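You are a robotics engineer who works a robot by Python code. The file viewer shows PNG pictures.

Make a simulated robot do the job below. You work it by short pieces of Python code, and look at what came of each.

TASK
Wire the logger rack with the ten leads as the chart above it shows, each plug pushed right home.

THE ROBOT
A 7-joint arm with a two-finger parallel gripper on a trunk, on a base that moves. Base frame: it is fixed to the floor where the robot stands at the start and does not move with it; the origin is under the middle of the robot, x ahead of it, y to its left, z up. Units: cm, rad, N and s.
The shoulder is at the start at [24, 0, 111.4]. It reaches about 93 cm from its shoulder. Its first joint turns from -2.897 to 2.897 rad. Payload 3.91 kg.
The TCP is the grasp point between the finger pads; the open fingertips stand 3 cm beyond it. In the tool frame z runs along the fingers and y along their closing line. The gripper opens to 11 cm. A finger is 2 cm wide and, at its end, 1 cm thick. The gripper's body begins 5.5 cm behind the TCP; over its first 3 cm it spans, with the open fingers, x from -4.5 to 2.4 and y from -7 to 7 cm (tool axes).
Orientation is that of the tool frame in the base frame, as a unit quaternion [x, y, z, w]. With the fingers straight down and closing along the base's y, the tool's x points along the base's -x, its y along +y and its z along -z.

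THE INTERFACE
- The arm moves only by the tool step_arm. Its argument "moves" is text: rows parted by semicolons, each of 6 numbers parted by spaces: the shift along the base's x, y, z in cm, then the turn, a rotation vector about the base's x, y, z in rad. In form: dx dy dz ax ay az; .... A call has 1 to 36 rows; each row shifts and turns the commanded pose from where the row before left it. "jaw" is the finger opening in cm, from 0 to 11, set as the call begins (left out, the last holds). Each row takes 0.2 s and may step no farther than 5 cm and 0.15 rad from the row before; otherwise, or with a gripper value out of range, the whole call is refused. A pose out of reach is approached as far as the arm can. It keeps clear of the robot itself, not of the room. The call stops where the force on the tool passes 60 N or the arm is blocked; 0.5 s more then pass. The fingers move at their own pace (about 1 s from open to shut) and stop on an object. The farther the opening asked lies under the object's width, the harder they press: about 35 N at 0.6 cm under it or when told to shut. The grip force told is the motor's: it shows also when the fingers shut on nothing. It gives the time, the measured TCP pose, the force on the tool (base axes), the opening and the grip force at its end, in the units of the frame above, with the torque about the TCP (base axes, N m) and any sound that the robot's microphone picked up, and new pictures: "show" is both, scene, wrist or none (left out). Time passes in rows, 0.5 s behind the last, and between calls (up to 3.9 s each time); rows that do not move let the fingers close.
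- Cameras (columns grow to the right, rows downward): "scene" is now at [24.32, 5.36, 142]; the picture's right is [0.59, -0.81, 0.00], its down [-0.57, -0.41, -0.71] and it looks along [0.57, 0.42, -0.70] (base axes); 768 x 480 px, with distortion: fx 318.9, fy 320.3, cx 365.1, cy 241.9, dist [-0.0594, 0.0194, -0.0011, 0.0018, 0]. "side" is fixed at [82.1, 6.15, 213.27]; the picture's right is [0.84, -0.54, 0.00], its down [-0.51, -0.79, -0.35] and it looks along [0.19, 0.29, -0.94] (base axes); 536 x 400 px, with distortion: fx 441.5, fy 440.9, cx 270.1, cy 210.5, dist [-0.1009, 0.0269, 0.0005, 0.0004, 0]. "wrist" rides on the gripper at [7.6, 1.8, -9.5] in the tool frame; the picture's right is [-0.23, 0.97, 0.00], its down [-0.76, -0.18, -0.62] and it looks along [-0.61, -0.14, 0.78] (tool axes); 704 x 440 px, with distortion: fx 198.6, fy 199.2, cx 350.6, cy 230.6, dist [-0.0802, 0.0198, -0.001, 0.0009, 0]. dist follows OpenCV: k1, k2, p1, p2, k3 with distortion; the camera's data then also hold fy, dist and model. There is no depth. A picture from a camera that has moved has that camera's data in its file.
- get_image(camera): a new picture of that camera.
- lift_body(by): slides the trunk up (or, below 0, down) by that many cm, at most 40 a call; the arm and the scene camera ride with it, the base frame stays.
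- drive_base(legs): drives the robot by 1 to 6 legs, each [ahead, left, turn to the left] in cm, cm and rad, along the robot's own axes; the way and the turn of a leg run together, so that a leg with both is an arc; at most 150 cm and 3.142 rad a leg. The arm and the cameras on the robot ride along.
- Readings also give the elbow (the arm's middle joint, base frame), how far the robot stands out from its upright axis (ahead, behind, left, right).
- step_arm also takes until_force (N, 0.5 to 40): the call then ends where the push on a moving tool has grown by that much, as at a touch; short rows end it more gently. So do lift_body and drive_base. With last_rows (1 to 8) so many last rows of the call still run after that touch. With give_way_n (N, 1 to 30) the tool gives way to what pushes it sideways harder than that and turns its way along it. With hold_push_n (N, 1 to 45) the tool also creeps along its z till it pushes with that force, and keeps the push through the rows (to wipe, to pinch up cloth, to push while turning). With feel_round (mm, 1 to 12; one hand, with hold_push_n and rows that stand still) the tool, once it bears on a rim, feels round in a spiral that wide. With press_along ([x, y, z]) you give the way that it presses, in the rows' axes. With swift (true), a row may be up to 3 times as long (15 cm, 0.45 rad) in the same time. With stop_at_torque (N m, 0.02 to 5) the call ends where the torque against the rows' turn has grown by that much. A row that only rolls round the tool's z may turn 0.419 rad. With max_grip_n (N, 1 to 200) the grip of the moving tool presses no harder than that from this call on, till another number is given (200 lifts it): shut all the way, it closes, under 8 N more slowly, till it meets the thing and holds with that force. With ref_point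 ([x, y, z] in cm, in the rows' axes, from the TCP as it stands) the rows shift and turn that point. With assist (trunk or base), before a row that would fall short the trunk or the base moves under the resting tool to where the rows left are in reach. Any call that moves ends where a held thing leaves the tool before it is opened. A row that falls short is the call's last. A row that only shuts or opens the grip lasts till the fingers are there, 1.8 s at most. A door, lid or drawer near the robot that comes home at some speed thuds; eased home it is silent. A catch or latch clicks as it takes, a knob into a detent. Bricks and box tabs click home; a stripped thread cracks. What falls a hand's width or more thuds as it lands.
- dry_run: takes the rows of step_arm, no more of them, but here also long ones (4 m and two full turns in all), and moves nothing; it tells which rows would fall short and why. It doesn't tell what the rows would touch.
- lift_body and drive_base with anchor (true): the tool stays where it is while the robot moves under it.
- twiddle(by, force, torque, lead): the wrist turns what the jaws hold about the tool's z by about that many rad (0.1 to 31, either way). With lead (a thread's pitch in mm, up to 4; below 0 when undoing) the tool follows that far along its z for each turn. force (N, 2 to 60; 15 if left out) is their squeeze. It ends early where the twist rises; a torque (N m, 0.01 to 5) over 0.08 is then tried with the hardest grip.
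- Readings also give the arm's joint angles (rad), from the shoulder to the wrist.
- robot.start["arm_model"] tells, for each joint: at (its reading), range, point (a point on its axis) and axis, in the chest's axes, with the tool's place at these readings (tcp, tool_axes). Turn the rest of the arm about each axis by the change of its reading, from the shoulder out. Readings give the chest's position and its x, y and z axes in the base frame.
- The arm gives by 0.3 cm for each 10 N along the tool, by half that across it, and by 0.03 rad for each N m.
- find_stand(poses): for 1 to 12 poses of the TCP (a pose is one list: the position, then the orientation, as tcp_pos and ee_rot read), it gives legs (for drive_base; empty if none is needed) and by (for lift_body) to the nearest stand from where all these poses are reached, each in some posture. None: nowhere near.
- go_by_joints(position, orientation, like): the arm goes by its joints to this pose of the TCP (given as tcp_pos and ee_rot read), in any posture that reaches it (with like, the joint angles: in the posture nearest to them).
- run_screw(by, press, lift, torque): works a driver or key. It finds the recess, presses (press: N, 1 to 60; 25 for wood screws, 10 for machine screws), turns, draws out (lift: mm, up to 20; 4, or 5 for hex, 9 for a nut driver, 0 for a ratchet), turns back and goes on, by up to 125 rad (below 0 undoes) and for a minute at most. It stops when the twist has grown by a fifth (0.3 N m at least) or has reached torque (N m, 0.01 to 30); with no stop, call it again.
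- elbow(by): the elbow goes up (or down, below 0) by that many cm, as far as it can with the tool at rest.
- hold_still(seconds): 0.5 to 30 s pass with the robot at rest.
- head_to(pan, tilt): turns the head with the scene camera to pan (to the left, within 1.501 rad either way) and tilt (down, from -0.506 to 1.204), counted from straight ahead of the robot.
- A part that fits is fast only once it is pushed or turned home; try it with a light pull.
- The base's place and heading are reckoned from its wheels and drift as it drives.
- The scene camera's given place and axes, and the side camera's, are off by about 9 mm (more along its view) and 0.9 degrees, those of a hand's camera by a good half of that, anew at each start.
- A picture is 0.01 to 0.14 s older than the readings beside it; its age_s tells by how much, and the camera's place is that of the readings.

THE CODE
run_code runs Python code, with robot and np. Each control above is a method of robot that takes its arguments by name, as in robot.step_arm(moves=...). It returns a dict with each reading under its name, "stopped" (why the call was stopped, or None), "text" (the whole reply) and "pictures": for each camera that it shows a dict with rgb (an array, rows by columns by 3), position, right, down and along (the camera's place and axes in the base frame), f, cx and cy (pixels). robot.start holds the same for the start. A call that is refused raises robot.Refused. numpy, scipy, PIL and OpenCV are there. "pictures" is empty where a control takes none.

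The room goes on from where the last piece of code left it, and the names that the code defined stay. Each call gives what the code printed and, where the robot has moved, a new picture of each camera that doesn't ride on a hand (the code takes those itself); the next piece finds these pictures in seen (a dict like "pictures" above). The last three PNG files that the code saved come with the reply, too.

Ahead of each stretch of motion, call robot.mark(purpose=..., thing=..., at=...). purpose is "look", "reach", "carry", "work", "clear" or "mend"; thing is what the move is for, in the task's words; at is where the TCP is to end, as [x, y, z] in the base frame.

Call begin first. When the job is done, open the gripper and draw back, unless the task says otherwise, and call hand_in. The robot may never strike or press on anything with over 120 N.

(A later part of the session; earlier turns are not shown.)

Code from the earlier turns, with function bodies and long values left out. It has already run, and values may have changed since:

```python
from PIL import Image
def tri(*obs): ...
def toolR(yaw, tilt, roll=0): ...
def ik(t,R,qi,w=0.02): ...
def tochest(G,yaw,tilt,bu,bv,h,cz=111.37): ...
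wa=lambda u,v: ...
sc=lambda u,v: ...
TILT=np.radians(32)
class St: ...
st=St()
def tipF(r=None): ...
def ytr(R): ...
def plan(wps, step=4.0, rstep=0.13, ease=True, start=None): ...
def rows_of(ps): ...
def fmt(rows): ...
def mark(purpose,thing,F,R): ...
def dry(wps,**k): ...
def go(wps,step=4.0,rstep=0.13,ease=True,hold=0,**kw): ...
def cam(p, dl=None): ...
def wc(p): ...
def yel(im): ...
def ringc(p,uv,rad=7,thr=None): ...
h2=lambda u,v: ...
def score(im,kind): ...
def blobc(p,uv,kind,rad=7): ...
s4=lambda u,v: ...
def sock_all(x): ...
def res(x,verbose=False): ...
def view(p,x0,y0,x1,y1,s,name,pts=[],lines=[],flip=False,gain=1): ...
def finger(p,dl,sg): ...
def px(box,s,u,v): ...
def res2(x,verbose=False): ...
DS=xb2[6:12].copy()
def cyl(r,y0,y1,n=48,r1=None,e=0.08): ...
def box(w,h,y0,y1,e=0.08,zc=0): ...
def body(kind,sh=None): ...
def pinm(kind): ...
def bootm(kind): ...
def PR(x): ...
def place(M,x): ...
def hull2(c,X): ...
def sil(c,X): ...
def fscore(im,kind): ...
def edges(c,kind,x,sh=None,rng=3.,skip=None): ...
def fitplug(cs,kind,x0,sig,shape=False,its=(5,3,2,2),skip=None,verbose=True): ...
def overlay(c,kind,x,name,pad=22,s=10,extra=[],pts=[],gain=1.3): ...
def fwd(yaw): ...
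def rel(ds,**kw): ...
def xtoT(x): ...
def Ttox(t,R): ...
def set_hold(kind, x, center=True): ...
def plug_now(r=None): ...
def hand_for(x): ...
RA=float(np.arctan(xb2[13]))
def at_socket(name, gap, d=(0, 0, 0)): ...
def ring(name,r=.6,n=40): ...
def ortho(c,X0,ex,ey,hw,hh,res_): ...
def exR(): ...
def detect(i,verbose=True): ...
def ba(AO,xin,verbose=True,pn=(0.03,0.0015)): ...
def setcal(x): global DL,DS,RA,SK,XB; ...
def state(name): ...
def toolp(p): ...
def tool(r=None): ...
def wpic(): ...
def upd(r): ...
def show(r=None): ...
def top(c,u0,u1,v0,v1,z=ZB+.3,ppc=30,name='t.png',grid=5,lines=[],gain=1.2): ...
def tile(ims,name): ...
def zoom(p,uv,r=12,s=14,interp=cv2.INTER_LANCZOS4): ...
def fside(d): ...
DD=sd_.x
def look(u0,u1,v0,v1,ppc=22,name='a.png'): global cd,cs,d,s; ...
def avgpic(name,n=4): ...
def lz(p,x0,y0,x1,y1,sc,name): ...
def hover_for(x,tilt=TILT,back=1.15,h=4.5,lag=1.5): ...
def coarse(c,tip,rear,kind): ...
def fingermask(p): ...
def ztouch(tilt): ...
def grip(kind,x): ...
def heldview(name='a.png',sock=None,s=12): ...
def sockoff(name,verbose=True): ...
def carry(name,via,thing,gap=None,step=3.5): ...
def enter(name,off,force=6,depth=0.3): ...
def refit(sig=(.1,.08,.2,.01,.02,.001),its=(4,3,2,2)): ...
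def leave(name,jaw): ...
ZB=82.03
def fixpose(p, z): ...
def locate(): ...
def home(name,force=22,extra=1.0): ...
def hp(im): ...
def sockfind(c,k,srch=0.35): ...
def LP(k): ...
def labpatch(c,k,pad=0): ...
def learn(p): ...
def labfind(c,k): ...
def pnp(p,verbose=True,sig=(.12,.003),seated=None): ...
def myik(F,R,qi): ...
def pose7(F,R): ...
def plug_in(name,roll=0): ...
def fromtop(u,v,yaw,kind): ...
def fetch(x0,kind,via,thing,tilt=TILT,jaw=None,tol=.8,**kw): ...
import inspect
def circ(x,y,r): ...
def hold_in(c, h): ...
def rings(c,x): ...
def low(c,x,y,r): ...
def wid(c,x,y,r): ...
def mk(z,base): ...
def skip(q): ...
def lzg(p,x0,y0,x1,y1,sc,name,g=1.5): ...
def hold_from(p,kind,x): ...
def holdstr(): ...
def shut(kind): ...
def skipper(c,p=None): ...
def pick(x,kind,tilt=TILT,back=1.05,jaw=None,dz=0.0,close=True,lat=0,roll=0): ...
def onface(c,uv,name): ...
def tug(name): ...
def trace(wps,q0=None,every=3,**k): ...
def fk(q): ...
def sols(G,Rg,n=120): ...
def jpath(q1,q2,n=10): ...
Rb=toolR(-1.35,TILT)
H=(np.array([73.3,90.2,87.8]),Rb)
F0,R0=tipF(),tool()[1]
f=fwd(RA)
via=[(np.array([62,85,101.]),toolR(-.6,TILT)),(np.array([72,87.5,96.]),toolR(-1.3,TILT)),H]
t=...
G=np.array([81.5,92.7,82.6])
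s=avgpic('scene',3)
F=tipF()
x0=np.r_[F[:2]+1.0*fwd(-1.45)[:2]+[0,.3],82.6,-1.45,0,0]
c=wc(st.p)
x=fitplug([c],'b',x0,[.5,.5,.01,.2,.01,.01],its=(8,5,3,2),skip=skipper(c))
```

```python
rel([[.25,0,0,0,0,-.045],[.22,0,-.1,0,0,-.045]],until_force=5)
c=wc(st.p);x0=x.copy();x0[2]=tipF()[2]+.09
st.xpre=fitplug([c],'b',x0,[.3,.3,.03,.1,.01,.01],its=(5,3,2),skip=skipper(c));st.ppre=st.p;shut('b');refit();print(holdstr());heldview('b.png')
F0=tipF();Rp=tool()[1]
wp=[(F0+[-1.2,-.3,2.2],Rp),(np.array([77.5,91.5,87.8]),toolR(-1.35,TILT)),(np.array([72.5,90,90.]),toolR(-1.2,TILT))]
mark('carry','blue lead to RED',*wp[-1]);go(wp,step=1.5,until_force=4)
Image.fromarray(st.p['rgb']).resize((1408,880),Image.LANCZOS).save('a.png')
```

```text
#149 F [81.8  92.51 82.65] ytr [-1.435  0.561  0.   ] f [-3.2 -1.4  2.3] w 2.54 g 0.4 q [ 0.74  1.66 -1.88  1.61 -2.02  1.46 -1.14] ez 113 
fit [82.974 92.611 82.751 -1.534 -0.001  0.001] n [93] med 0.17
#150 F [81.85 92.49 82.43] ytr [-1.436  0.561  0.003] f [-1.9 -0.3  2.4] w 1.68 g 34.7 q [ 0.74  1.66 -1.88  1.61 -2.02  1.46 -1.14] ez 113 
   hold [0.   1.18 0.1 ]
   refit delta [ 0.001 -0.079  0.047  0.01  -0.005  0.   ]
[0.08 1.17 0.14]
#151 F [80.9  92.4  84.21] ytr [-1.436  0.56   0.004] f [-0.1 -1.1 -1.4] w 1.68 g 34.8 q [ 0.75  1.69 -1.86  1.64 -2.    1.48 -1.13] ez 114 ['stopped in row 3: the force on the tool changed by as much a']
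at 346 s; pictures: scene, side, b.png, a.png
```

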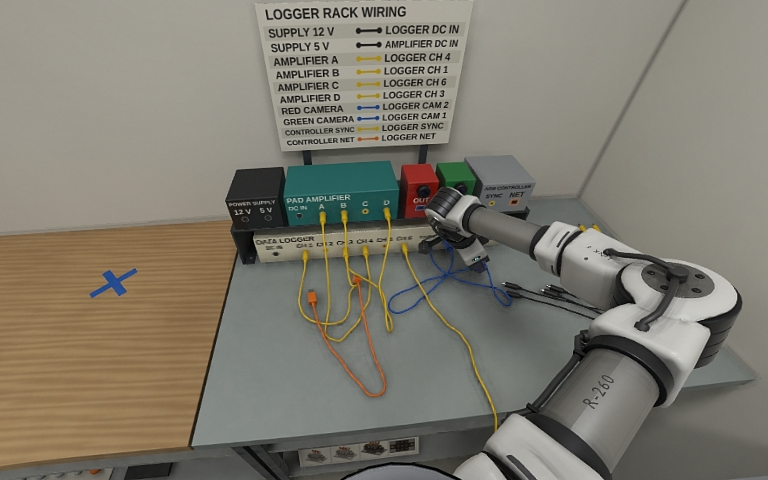

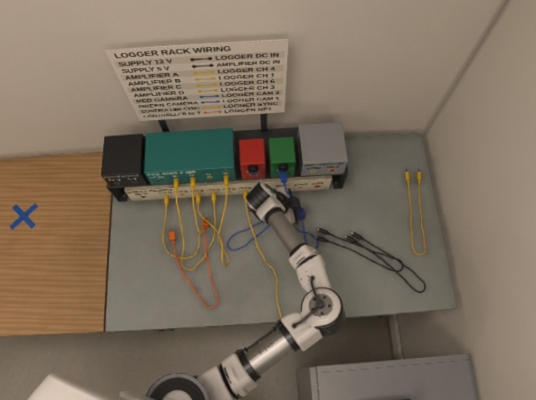

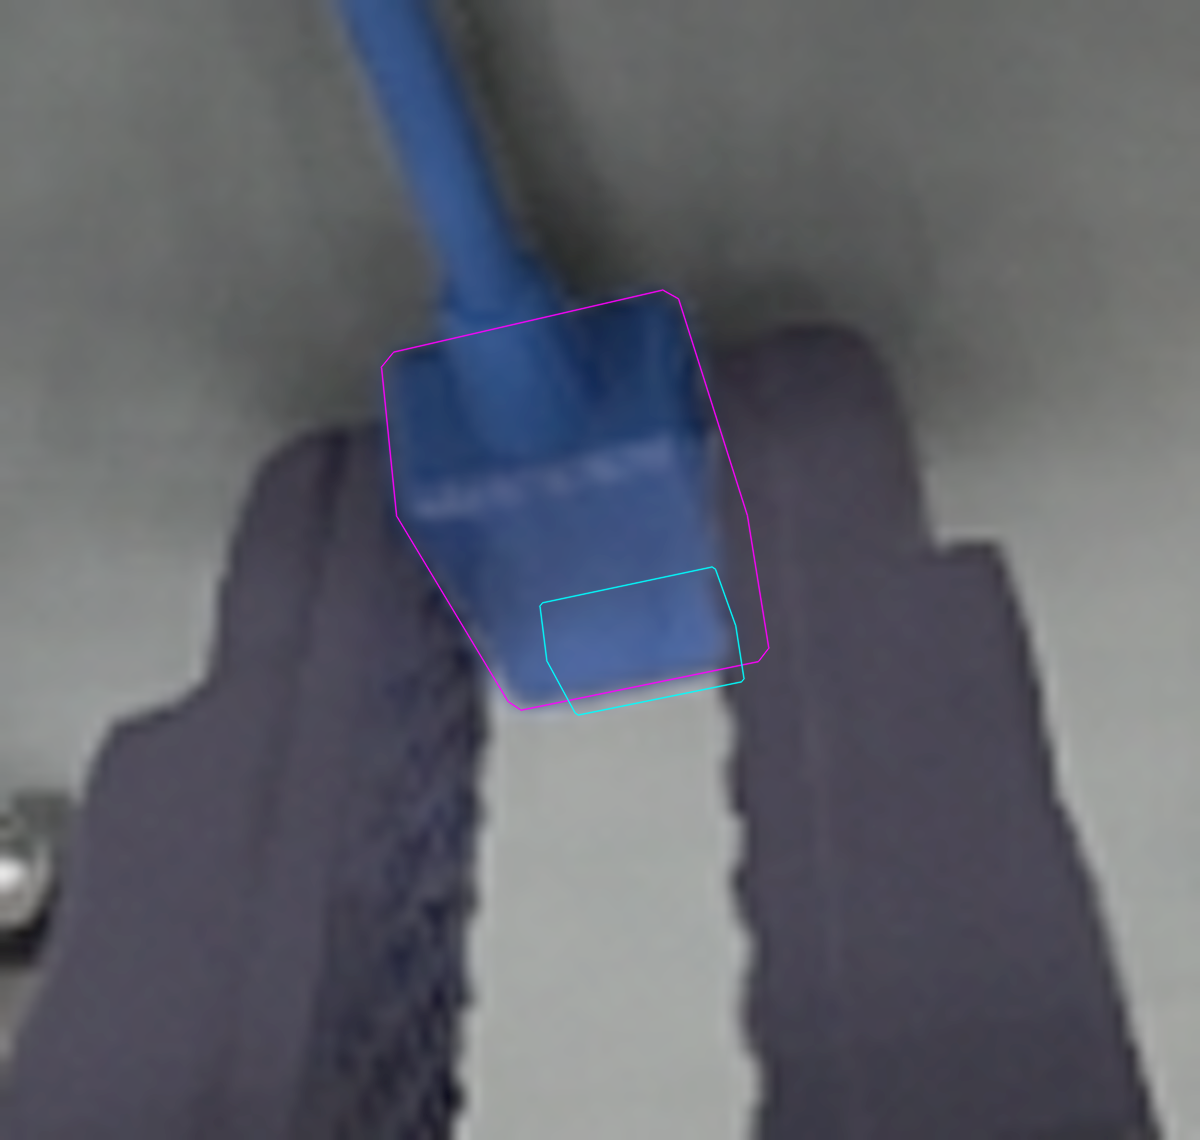

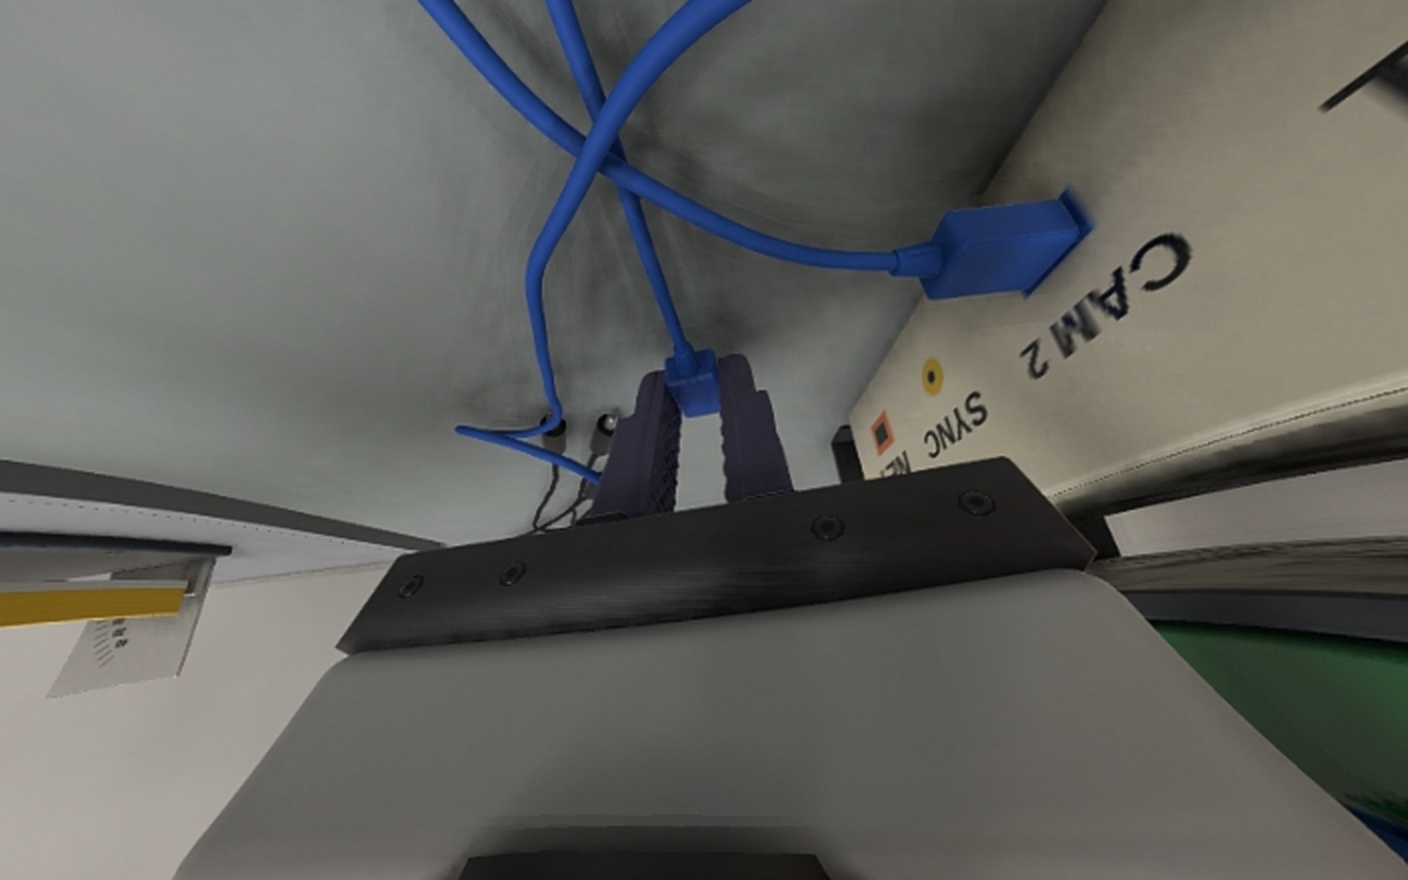

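```python
F0=tipF()
wp=[(F0+[-1.2,-2.0,.3],toolR(-1.38,TILT)),(np.array([76.5,89.3,87.5]),toolR(-1.3,TILT)),(np.array([72,88.5,90.]),toolR(-1.15,TILT))]
mark('carry','blue lead to RED',*wp[-1]);go(wp,step=1.5,until_force=5)
Image.fromarray(st.p['rgb']).resize((1408,880),Image.LANCZOS).save('a.png');s=avgpic('scene',3);lzg(s,380,150,560,340,6,'b.png',1.1);
```

```text
#152 F [72.12 88.43 90.13] ytr [-1.149  0.563 -0.005] f [ 0.8  0.4 -0.6] w 1.68 g 35.3 q [ 0.83  1.82 -1.76  2.01 -1.95  1.51 -1.15] ez 119
at 351 s; pictures: scene, side, a.png, b.png
```

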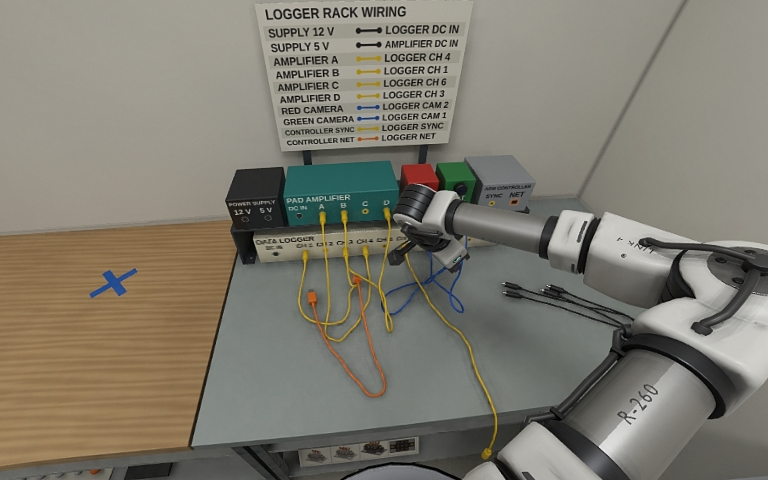

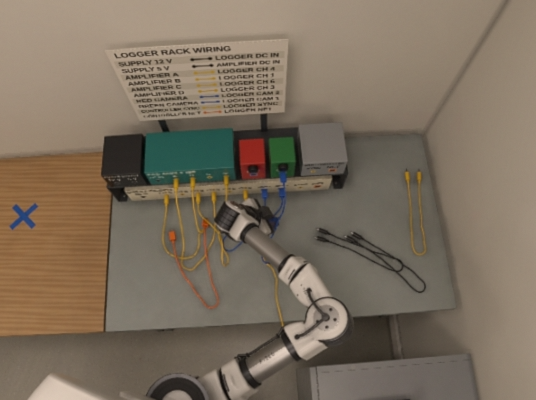

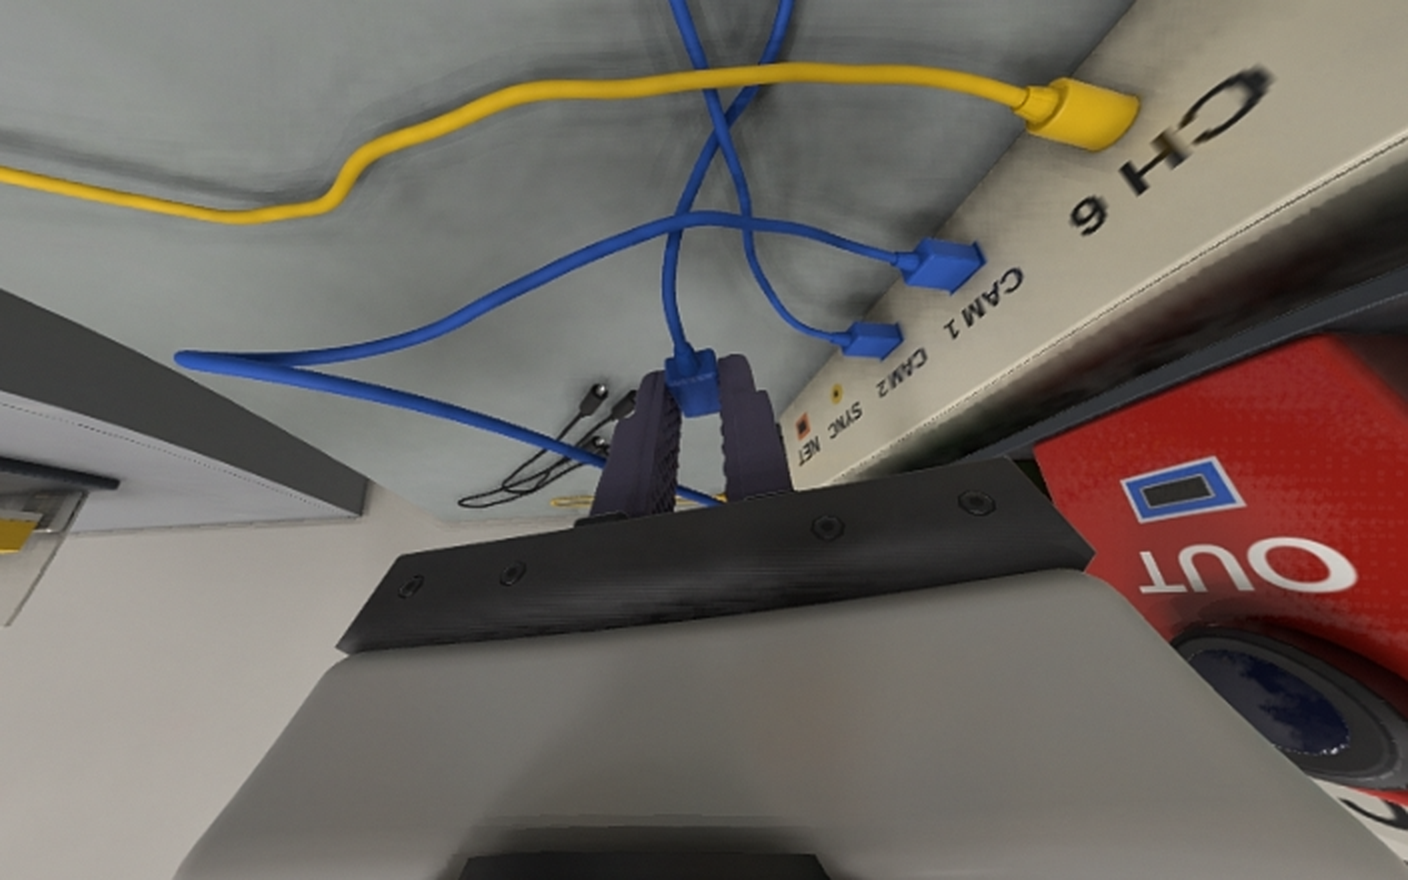

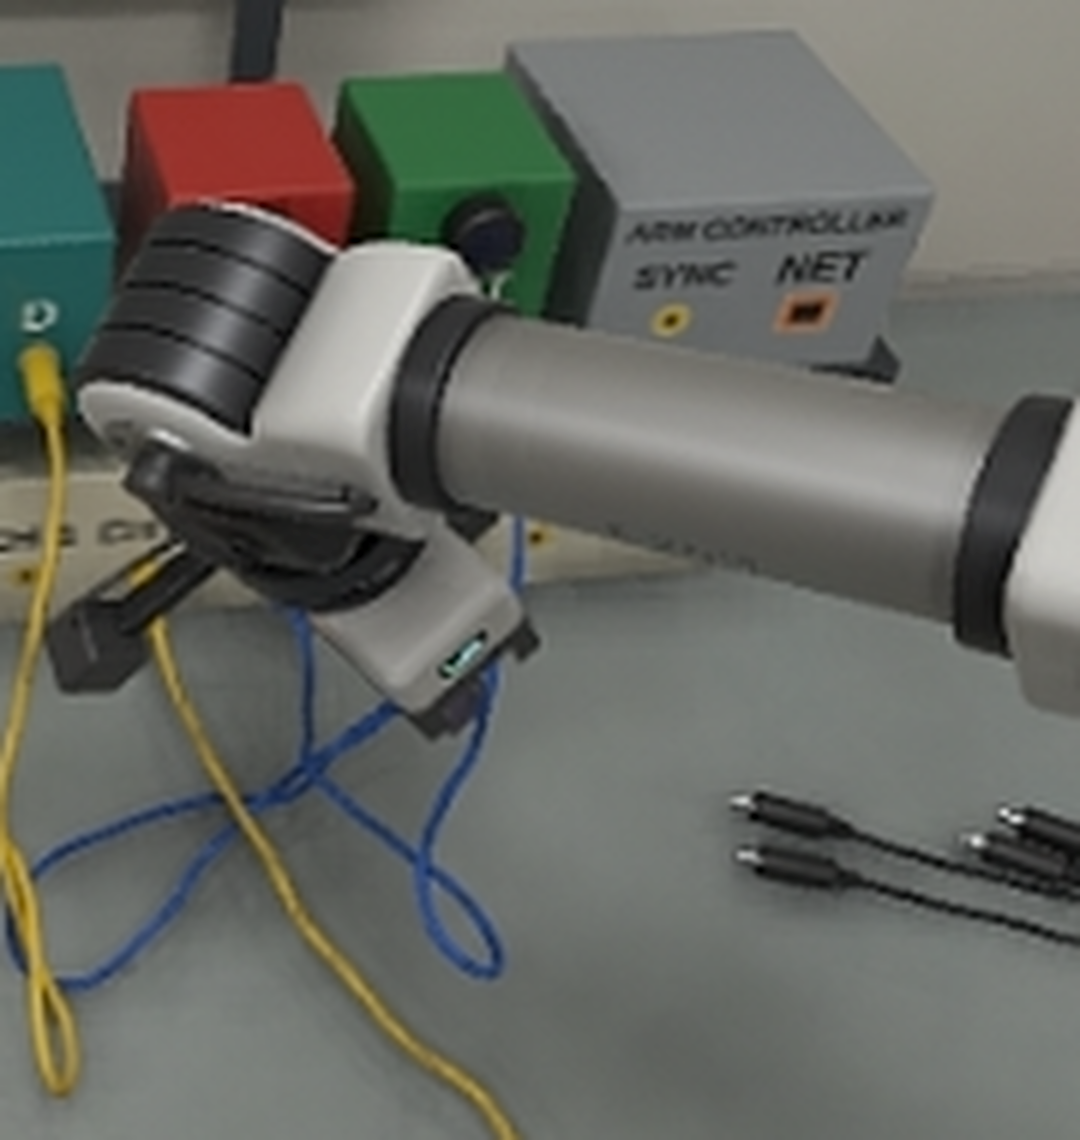

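```python
carry('RED',[(np.array([69,88.5,91.5]),toolR(-.85,TILT)),(np.array([67,91.5,95.8]),toolR(-.25,TILT))],'blue lead',step=2.5,gap=1.9)
locate();refit(sig=(.1,.08,.15,.01,.01,.001));print(holdstr());state('RED');heldview('a.png','RED')
Image.fromarray(st.p['rgb']).resize((1408,880),Image.LANCZOS).save('b.png')
```

```text
#153 F [66.82 97.77 96.39] ytr [-0.001  0.563  0.   ] f [0.1 0.6 0. ] w 1.68 g 34.7 q [ 0.9   1.79 -1.61  1.87 -1.7   1.01 -2.47] ez 119 
   plug-socket: du 0.022 gap 1.993 dz -0.001 ang [-0.001 -0.004  0.   ]
   pnp C c* d* green* SYNC sync* NET net* CH2 ch3* CH5 ch5* ch6* cam2* LSYNC lnet* [-0.01  0.01  0.06] sd [0.01 0.01 0.01] res 0.22
   refit delta [-0.031 -0.002 -0.033  0.003 -0.     0.   ]
[0.05 1.17 0.11]
   plug-socket: du -0.018 gap 1.987 dz 0.023 ang [-0.002 -0.005  0.001]
at 354 s; pictures: scene, side, a.png, b.png
```

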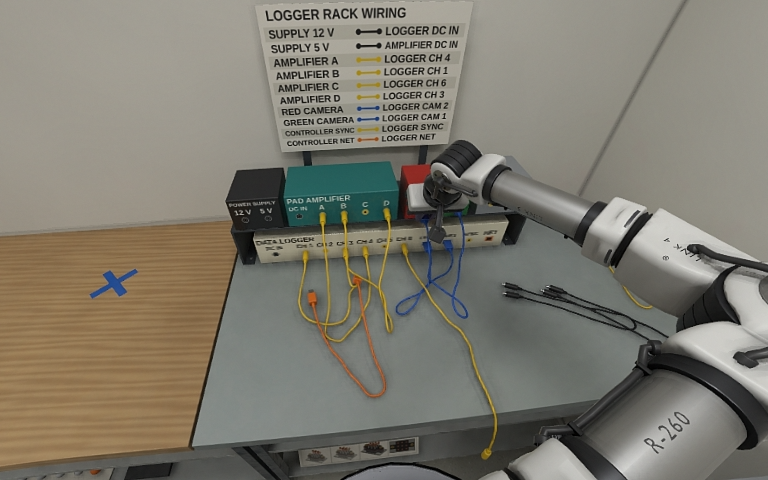

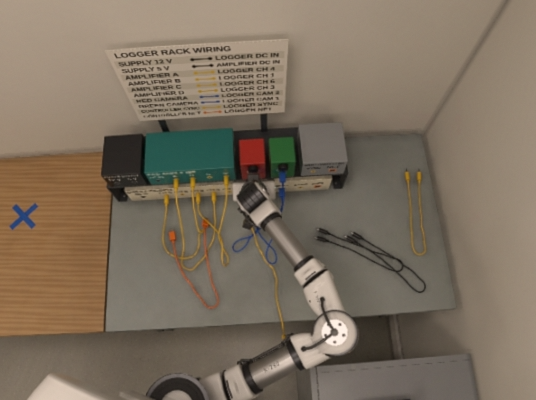

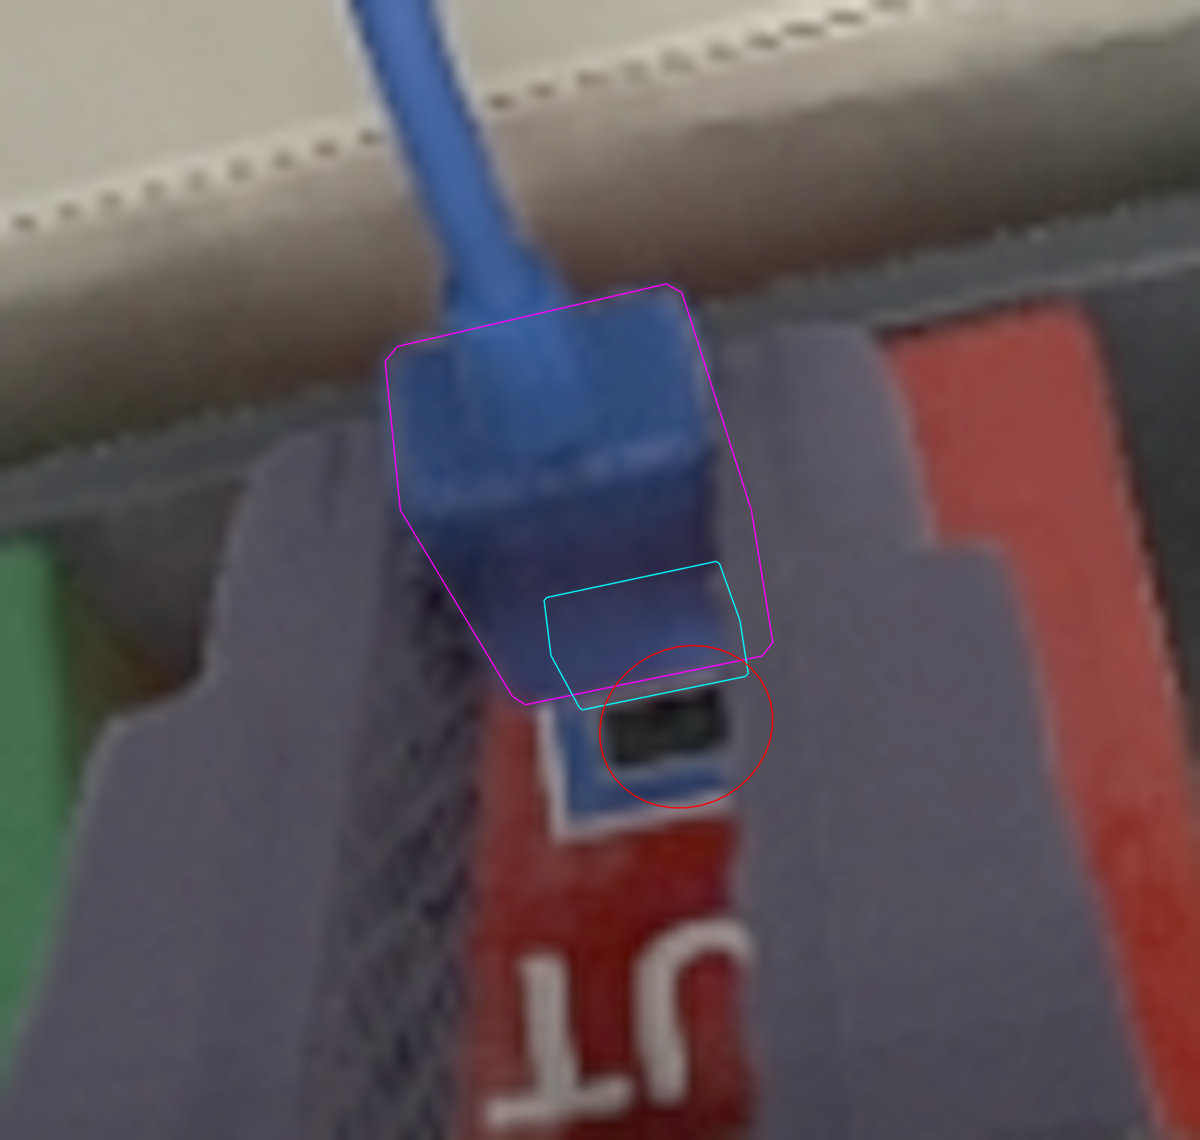

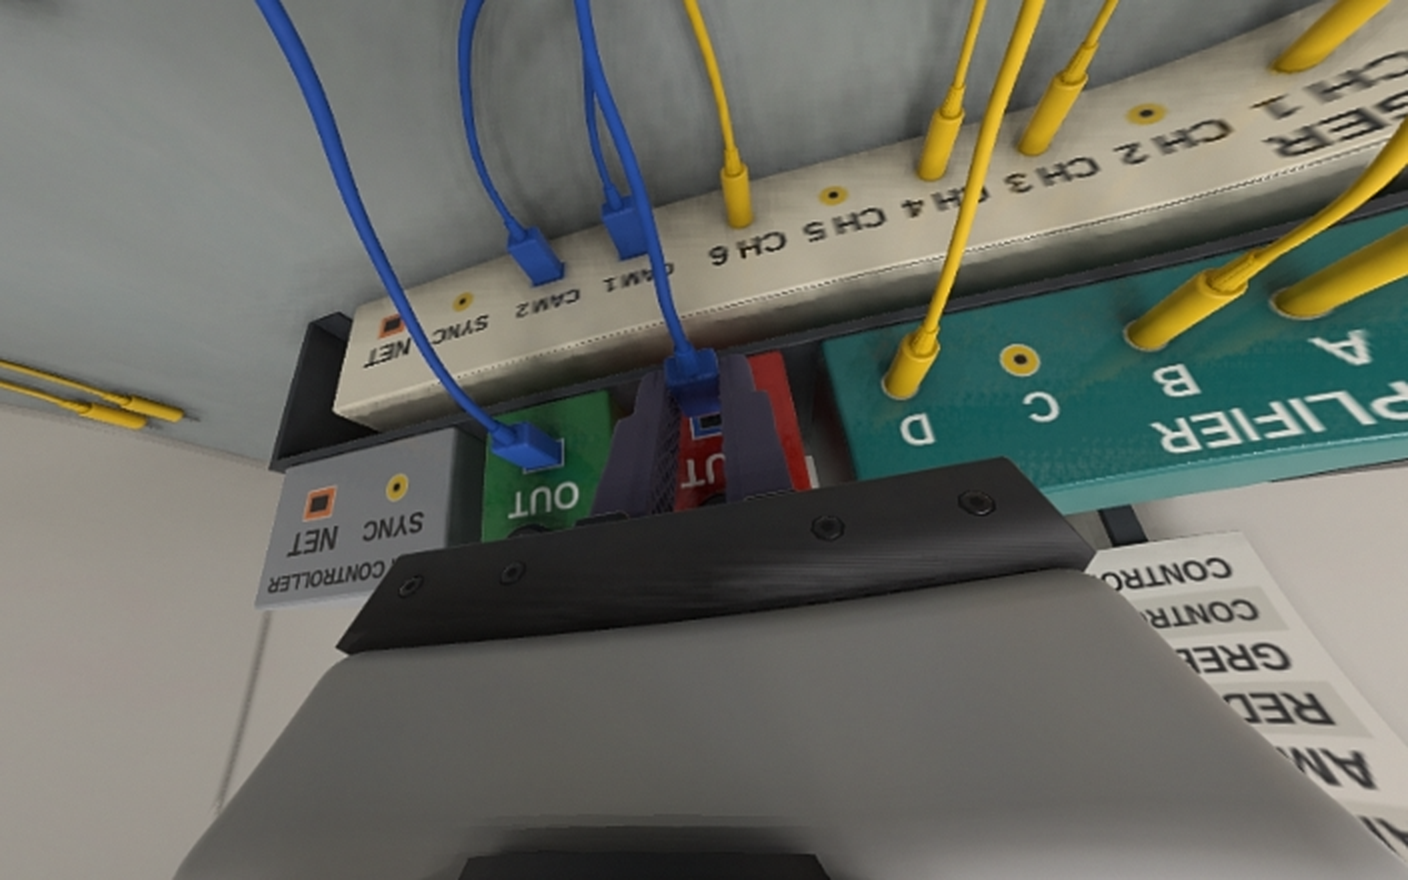

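```python
src=inspect.getsource(plug_in).replace("if gap<pin-.3: break","if gap<pin-(.3 if pin>1.2 else .17): break").replace("if e<.04: return False","if e<.05: return False")
exec(src);PLUG_SRC=src
ok=plug_in('RED');print(ok);heldview('a.png','RED')
look(40,100,55,102,ppc=20,name='b.png')
```

```text
plug-socket: du -0.018 gap 1.987 dz 0.023 ang [-0.002 -0.005  0.001]
#154 F [66.86 98.9  96.46] ytr [-0.001  0.566  0.001] f [-0.8 -0.1  2.1] w 1.68 g 35.0 q [ 0.88  1.79 -1.61  1.83 -1.7   1.   -2.48] ez 119 ['stopped in row 5: the force on the tool changed by as much a']
   pnp C c* d* green* SYNC sync* NET net* CH2 ch2* ch3* CH5 ch5* ch6* cam2* LSYNC lnet* [-0.05 -0.07 -0.04] sd [0.01 0.01 0.01] res 0.18
   plug-socket: du -0.013 gap 0.939 dz -0.004 ang [ 0.002 -0.002  0.001]
   on the rim
False
at 356 s; pictures: scene, side, a.png, b.png
```

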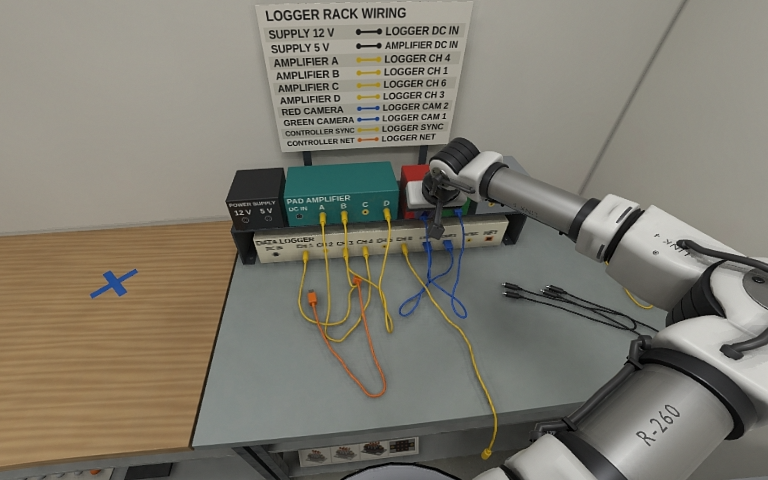

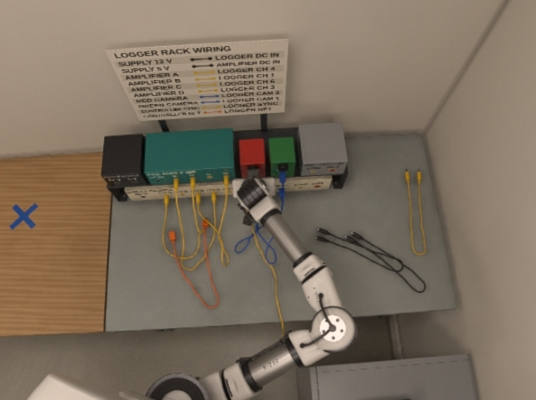

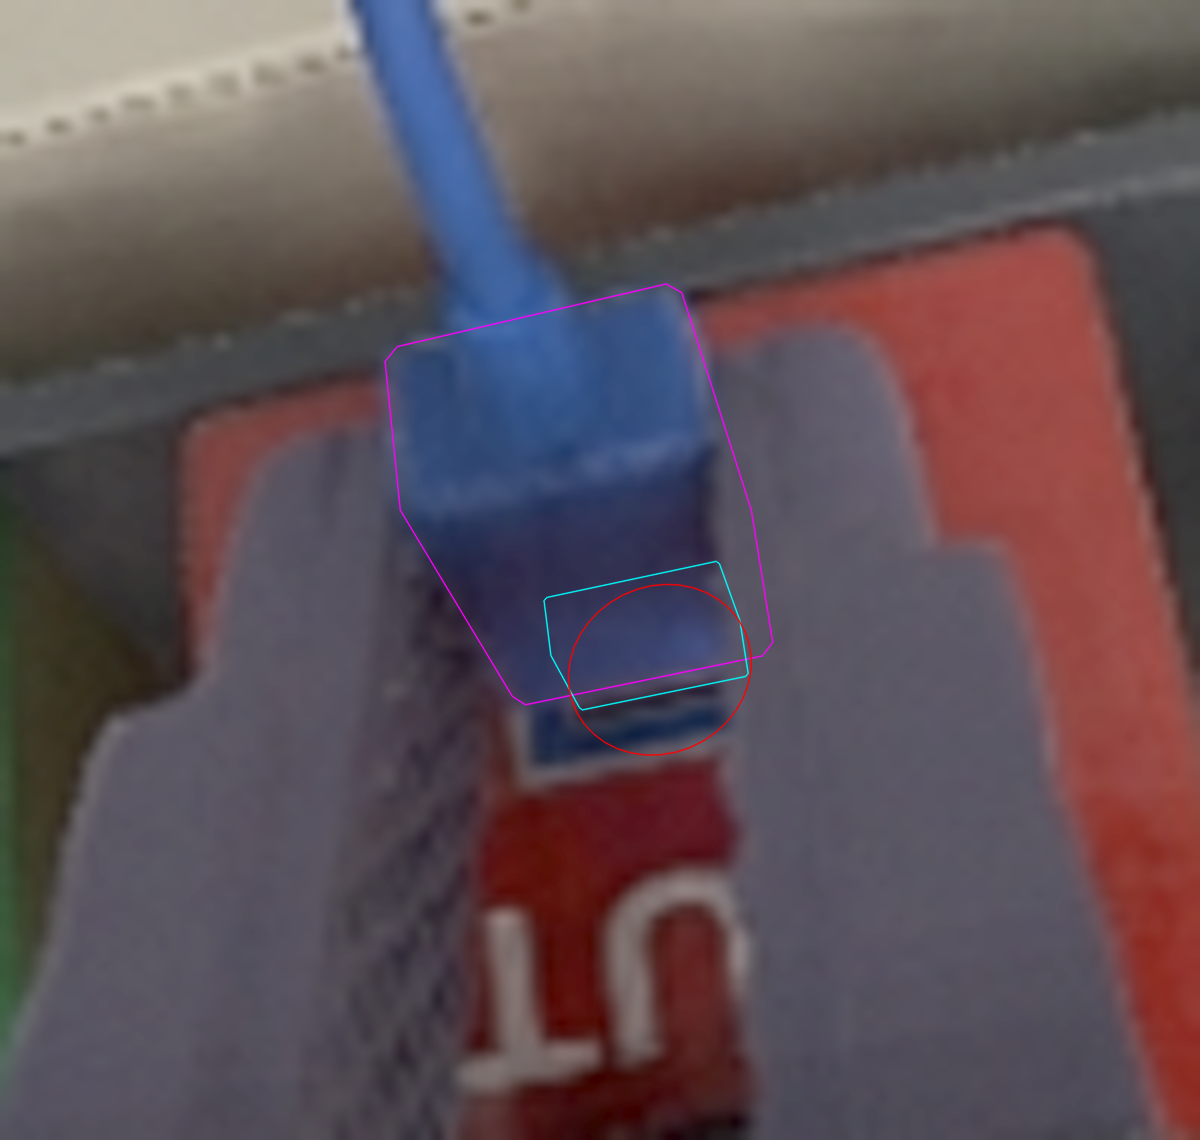

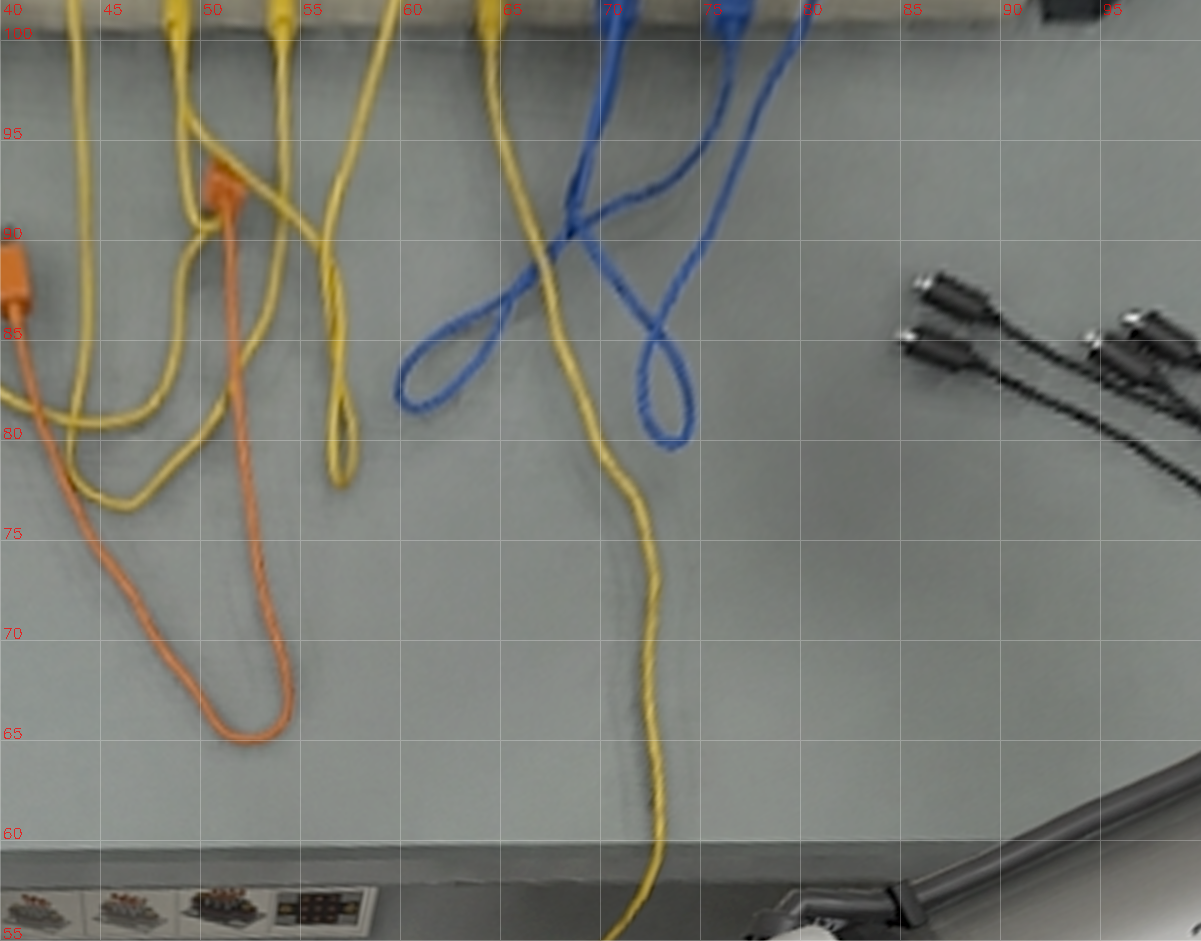

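```python
f=fwd(RA)
r=rel([-.04*f+[0,0,.1]]+[.15*f]*5,until_force=7);locate();du,gap,dz=state('RED')
if gap<.75:
    home('RED');h=st.heard;print(h,tug('RED'))
heldview('a.png','RED')
```

```text
#155 F [66.93 99.16 96.52] ytr [ 0.001  0.557 -0.001] f [ 0.1  0.7 -0.1] w 1.68 g 34.8 q [ 0.87  1.79 -1.61  1.82 -1.7   1.01 -2.49] ez 119 ['stopped in row 6: the force on the tool changed by as much a']
   pnp C c* d* green* SYNC sync* NET net* CH2 ch3* CH5 ch5* ch6* cam2* LSYNC [-0.19 -0.02 -0.08] sd [0.01 0.01 0.01] res 0.19
   plug-socket: du -0.086 gap 0.634 dz 0.010 ang [ 0.003 -0.011 -0.   ]
   plug-socket: du -0.086 gap 0.634 dz 0.010 ang [ 0.003 -0.011 -0.   ]
#156 F [66.81 99.76 96.47] ytr [0.006 0.553 0.001] f [-0.8 -5.5  2.2] w 1.68 g 34.9 q [ 0.85  1.79 -1.61  1.79 -1.68  1.02 -2.51] ez 119 ['heard: snap', 'stopped in row 10: the force on the tool changed by as much ']
#157 F [66.76 99.67 96.39] ytr [0.002 0.564 0.003] f [-1.9  2.3 -0.2] w 1.68 g 35.3 q [ 0.86  1.79 -1.61  1.8  -1.7   1.01 -2.5 ] ez 119 
   pnp C c* d* green* SYNC sync* NET net* CH2 ch3* CH5 ch5* ch6* cam2* LSYNC [-0.01 -0.    0.04] sd [0.01 0.01 0.01] res 0.18
   plug-socket: du -0.071 gap 0.104 dz 0.004 ang [ 0.004 -0.004  0.002]
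['heard: snap'] (np.float64(2.3), np.float64(0.1))
at 361 s; pictures: scene, side, a.png
```

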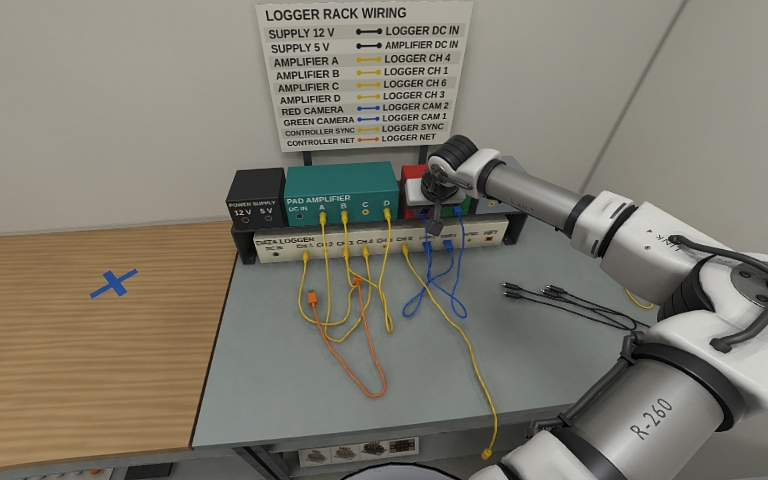

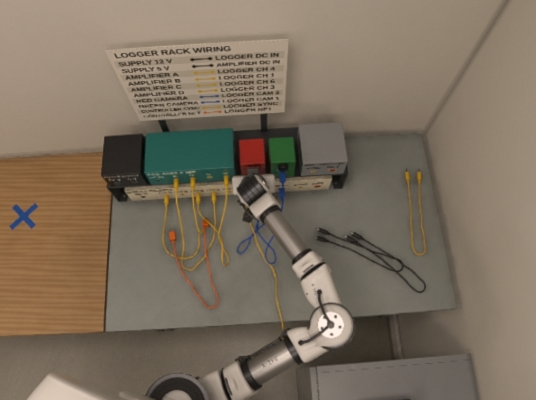

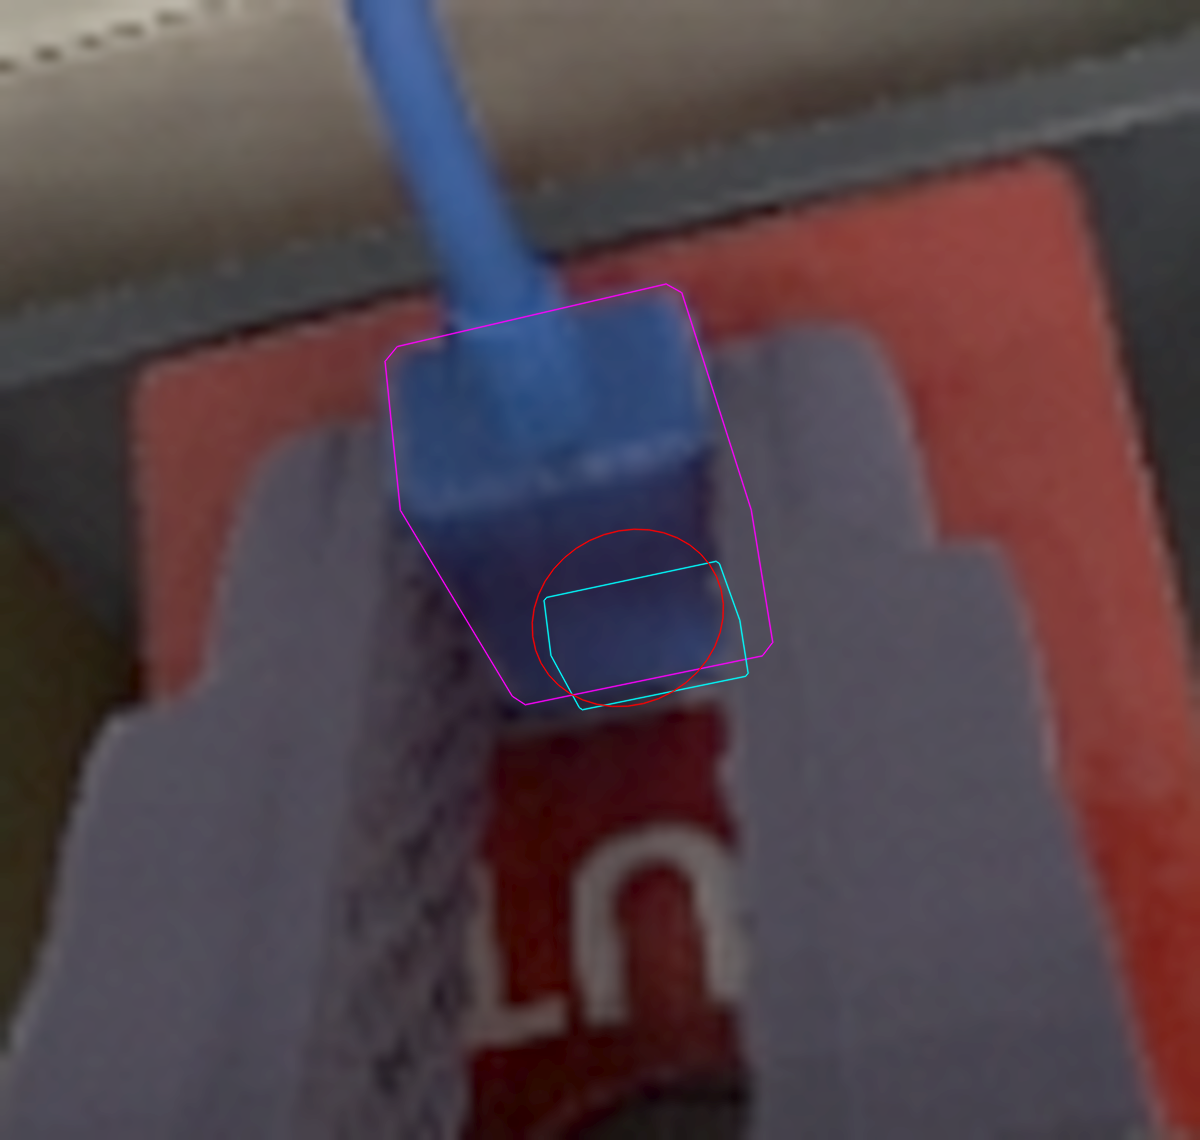

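```python
st.seated['RED']='b'
s=avgpic('scene',6);d=avgpic('side',6);cs,cd=cam(s,DS),cam(d,DD)
a=lzg(s,465,390,515,470,10,None,1.1);b=lzg(d,260,280,310,360,10,None,1.1);Image.fromarray(np.hstack([a,b])).save('a.png')
print(tri((cs,(485,458)),(cd,(283,339))))
Rp=toolR(-3.1,np.radians(5));F0,R0=tipF(),tool()[1];f=fwd(RA)
via=[(np.array([69,82,99.]),toolR(-1.0,np.radians(22))),(np.array([72,69,93.]),toolR(-2.3,np.radians(10))),(np.array([72.8,63,86.5]),Rp)]
wp=[(F0-1.0*f+[0,0,1.8],R0),(F0-6*f+[0,0,4.5],R0)]+via
print(dry(wp,rstep=.145),len(plan(wp,rstep=.145)));qq=trace(wp+[(np.array([72.8,63,82.2]),Rp),(np.array([73,67,98]),Rp),(np.array([78,74,101]),toolR(-1.6,np.radians(5))),(np.array([66,72,82.5]),toolR(-1.5,np.radians(5)))],every=5)
```

```text
(array([73.526, 55.794, 68.902]), [0.05, 0.05])
every row is in reach 26
0 [66.7 99.7 96.4] 0.0 [ 0.86  1.79 -1.61  1.8  -1.7   1.01 -2.49] 0.0
5 [ 67.5  90.1 100.3] -0.3 [ 1.04  1.93 -1.51  2.08 -1.66  1.15 -2.09] 0.0
10 [68.9 82.8 99.1] -0.94 [ 1.05  2.04 -1.54  2.16 -1.56  1.37 -1.44] 0.0
15 [70.3 76.3 96.4] -1.57 [ 1.12  2.06 -1.59  2.21 -1.43  1.43 -0.87] 0.0
20 [71.8 69.9 93.4] -2.21 [ 1.26  2.05 -1.64  2.25 -1.31  1.39 -0.39] 0.0
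25 [72.5 64.9 88.5] -2.85 [ 1.4   2.02 -1.76  2.33 -1.34  1.25  0.15] 0.0
30 [72.9 64.9 89.6] -3.1 [ 1.45  2.03 -1.73  2.32 -1.29  1.24  0.34] 0.0
35 [74.2 68.7 98.7] -2.74 [ 1.42  2.06 -1.5   2.17 -1.13  1.44 -0.08] 0.0
40 [ 76.4  71.7 100. ] -2.09 [ 1.36  1.98 -1.46  2.08 -1.22  1.53 -0.72] 0.0
45 [75.4 73.6 97.1] -1.58 [ 1.31  1.89 -1.49  2.1  -1.34  1.51 -1.16] 0.0
50 [66.  72.  82.5] -1.5 [ 1.15  1.72 -1.81  2.32 -1.69  1.35 -0.85] 0.0
at 361 s; pictures: scene, side, a.png
```

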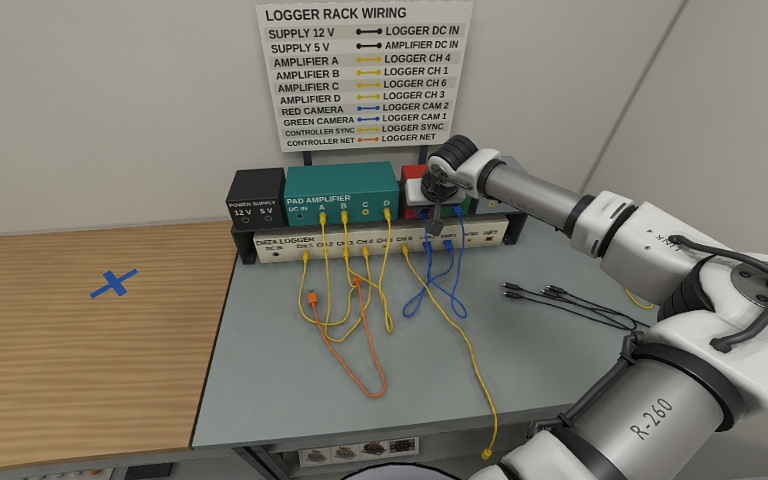

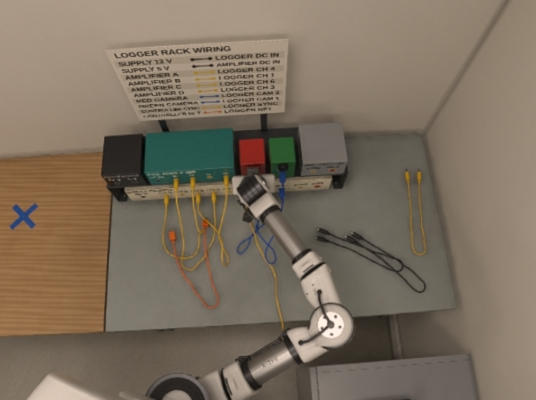

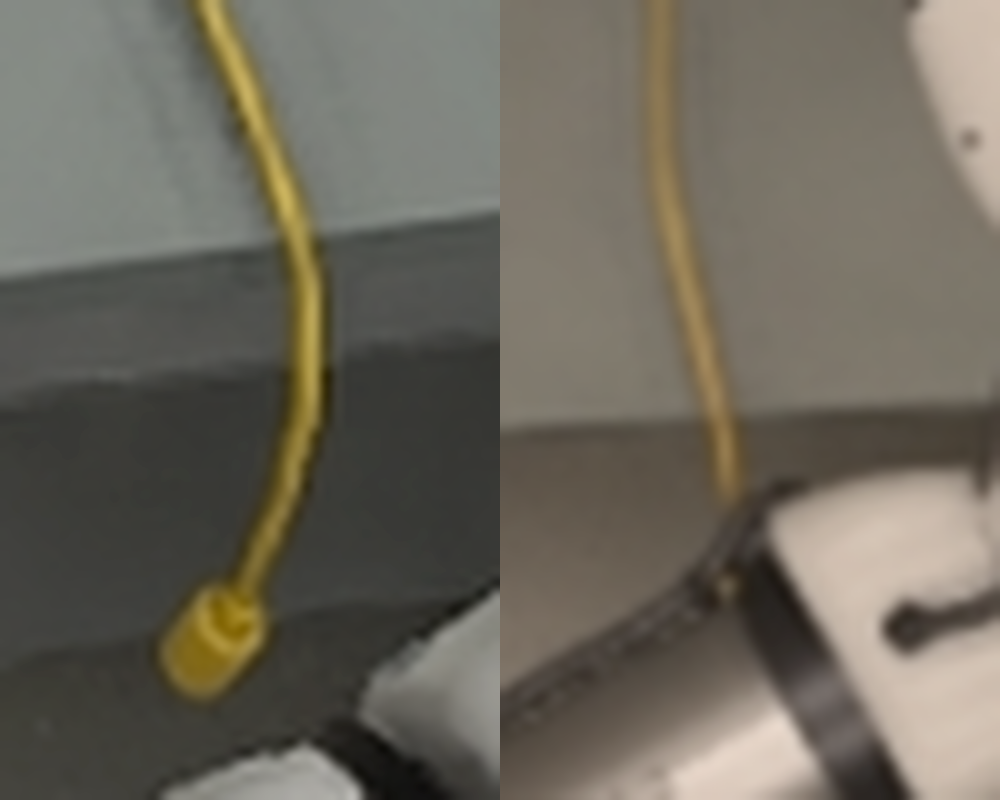

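```python
wp=leave('RED',2.6)+via
mark('mend','CH 6 lead (its end hangs over the bench edge)',*via[-1]);go(wp,rstep=.145)
c=wc(st.p);s=avgpic('scene',2);cs=cam(s,DS)
top(c,67,79,54,70,z=ZB+.5,ppc=50,name='a.png',grid=1);Image.fromarray(st.p['rgb']).resize((1408,880),Image.LANCZOS).save('b.png')
```

```text
#158 F [66.87 99.63 96.44] ytr [0.    0.563 0.003] f [-0.8  1.3 -0. ] w 2.59 g 0.1 q [ 0.86  1.78 -1.61  1.8  -1.7   1.01 -2.5 ] ez 118 
#159 F [72.72 63.06 86.42] ytr [-3.097  0.089 -0.004] f [-0.2 -0.2 -0.1] w 2.59 g 0.1 q [ 1.51  1.78 -1.71  2.37 -1.48  1.4   0.39] ez 118
at 368 s; pictures: scene, side, a.png, b.png
```

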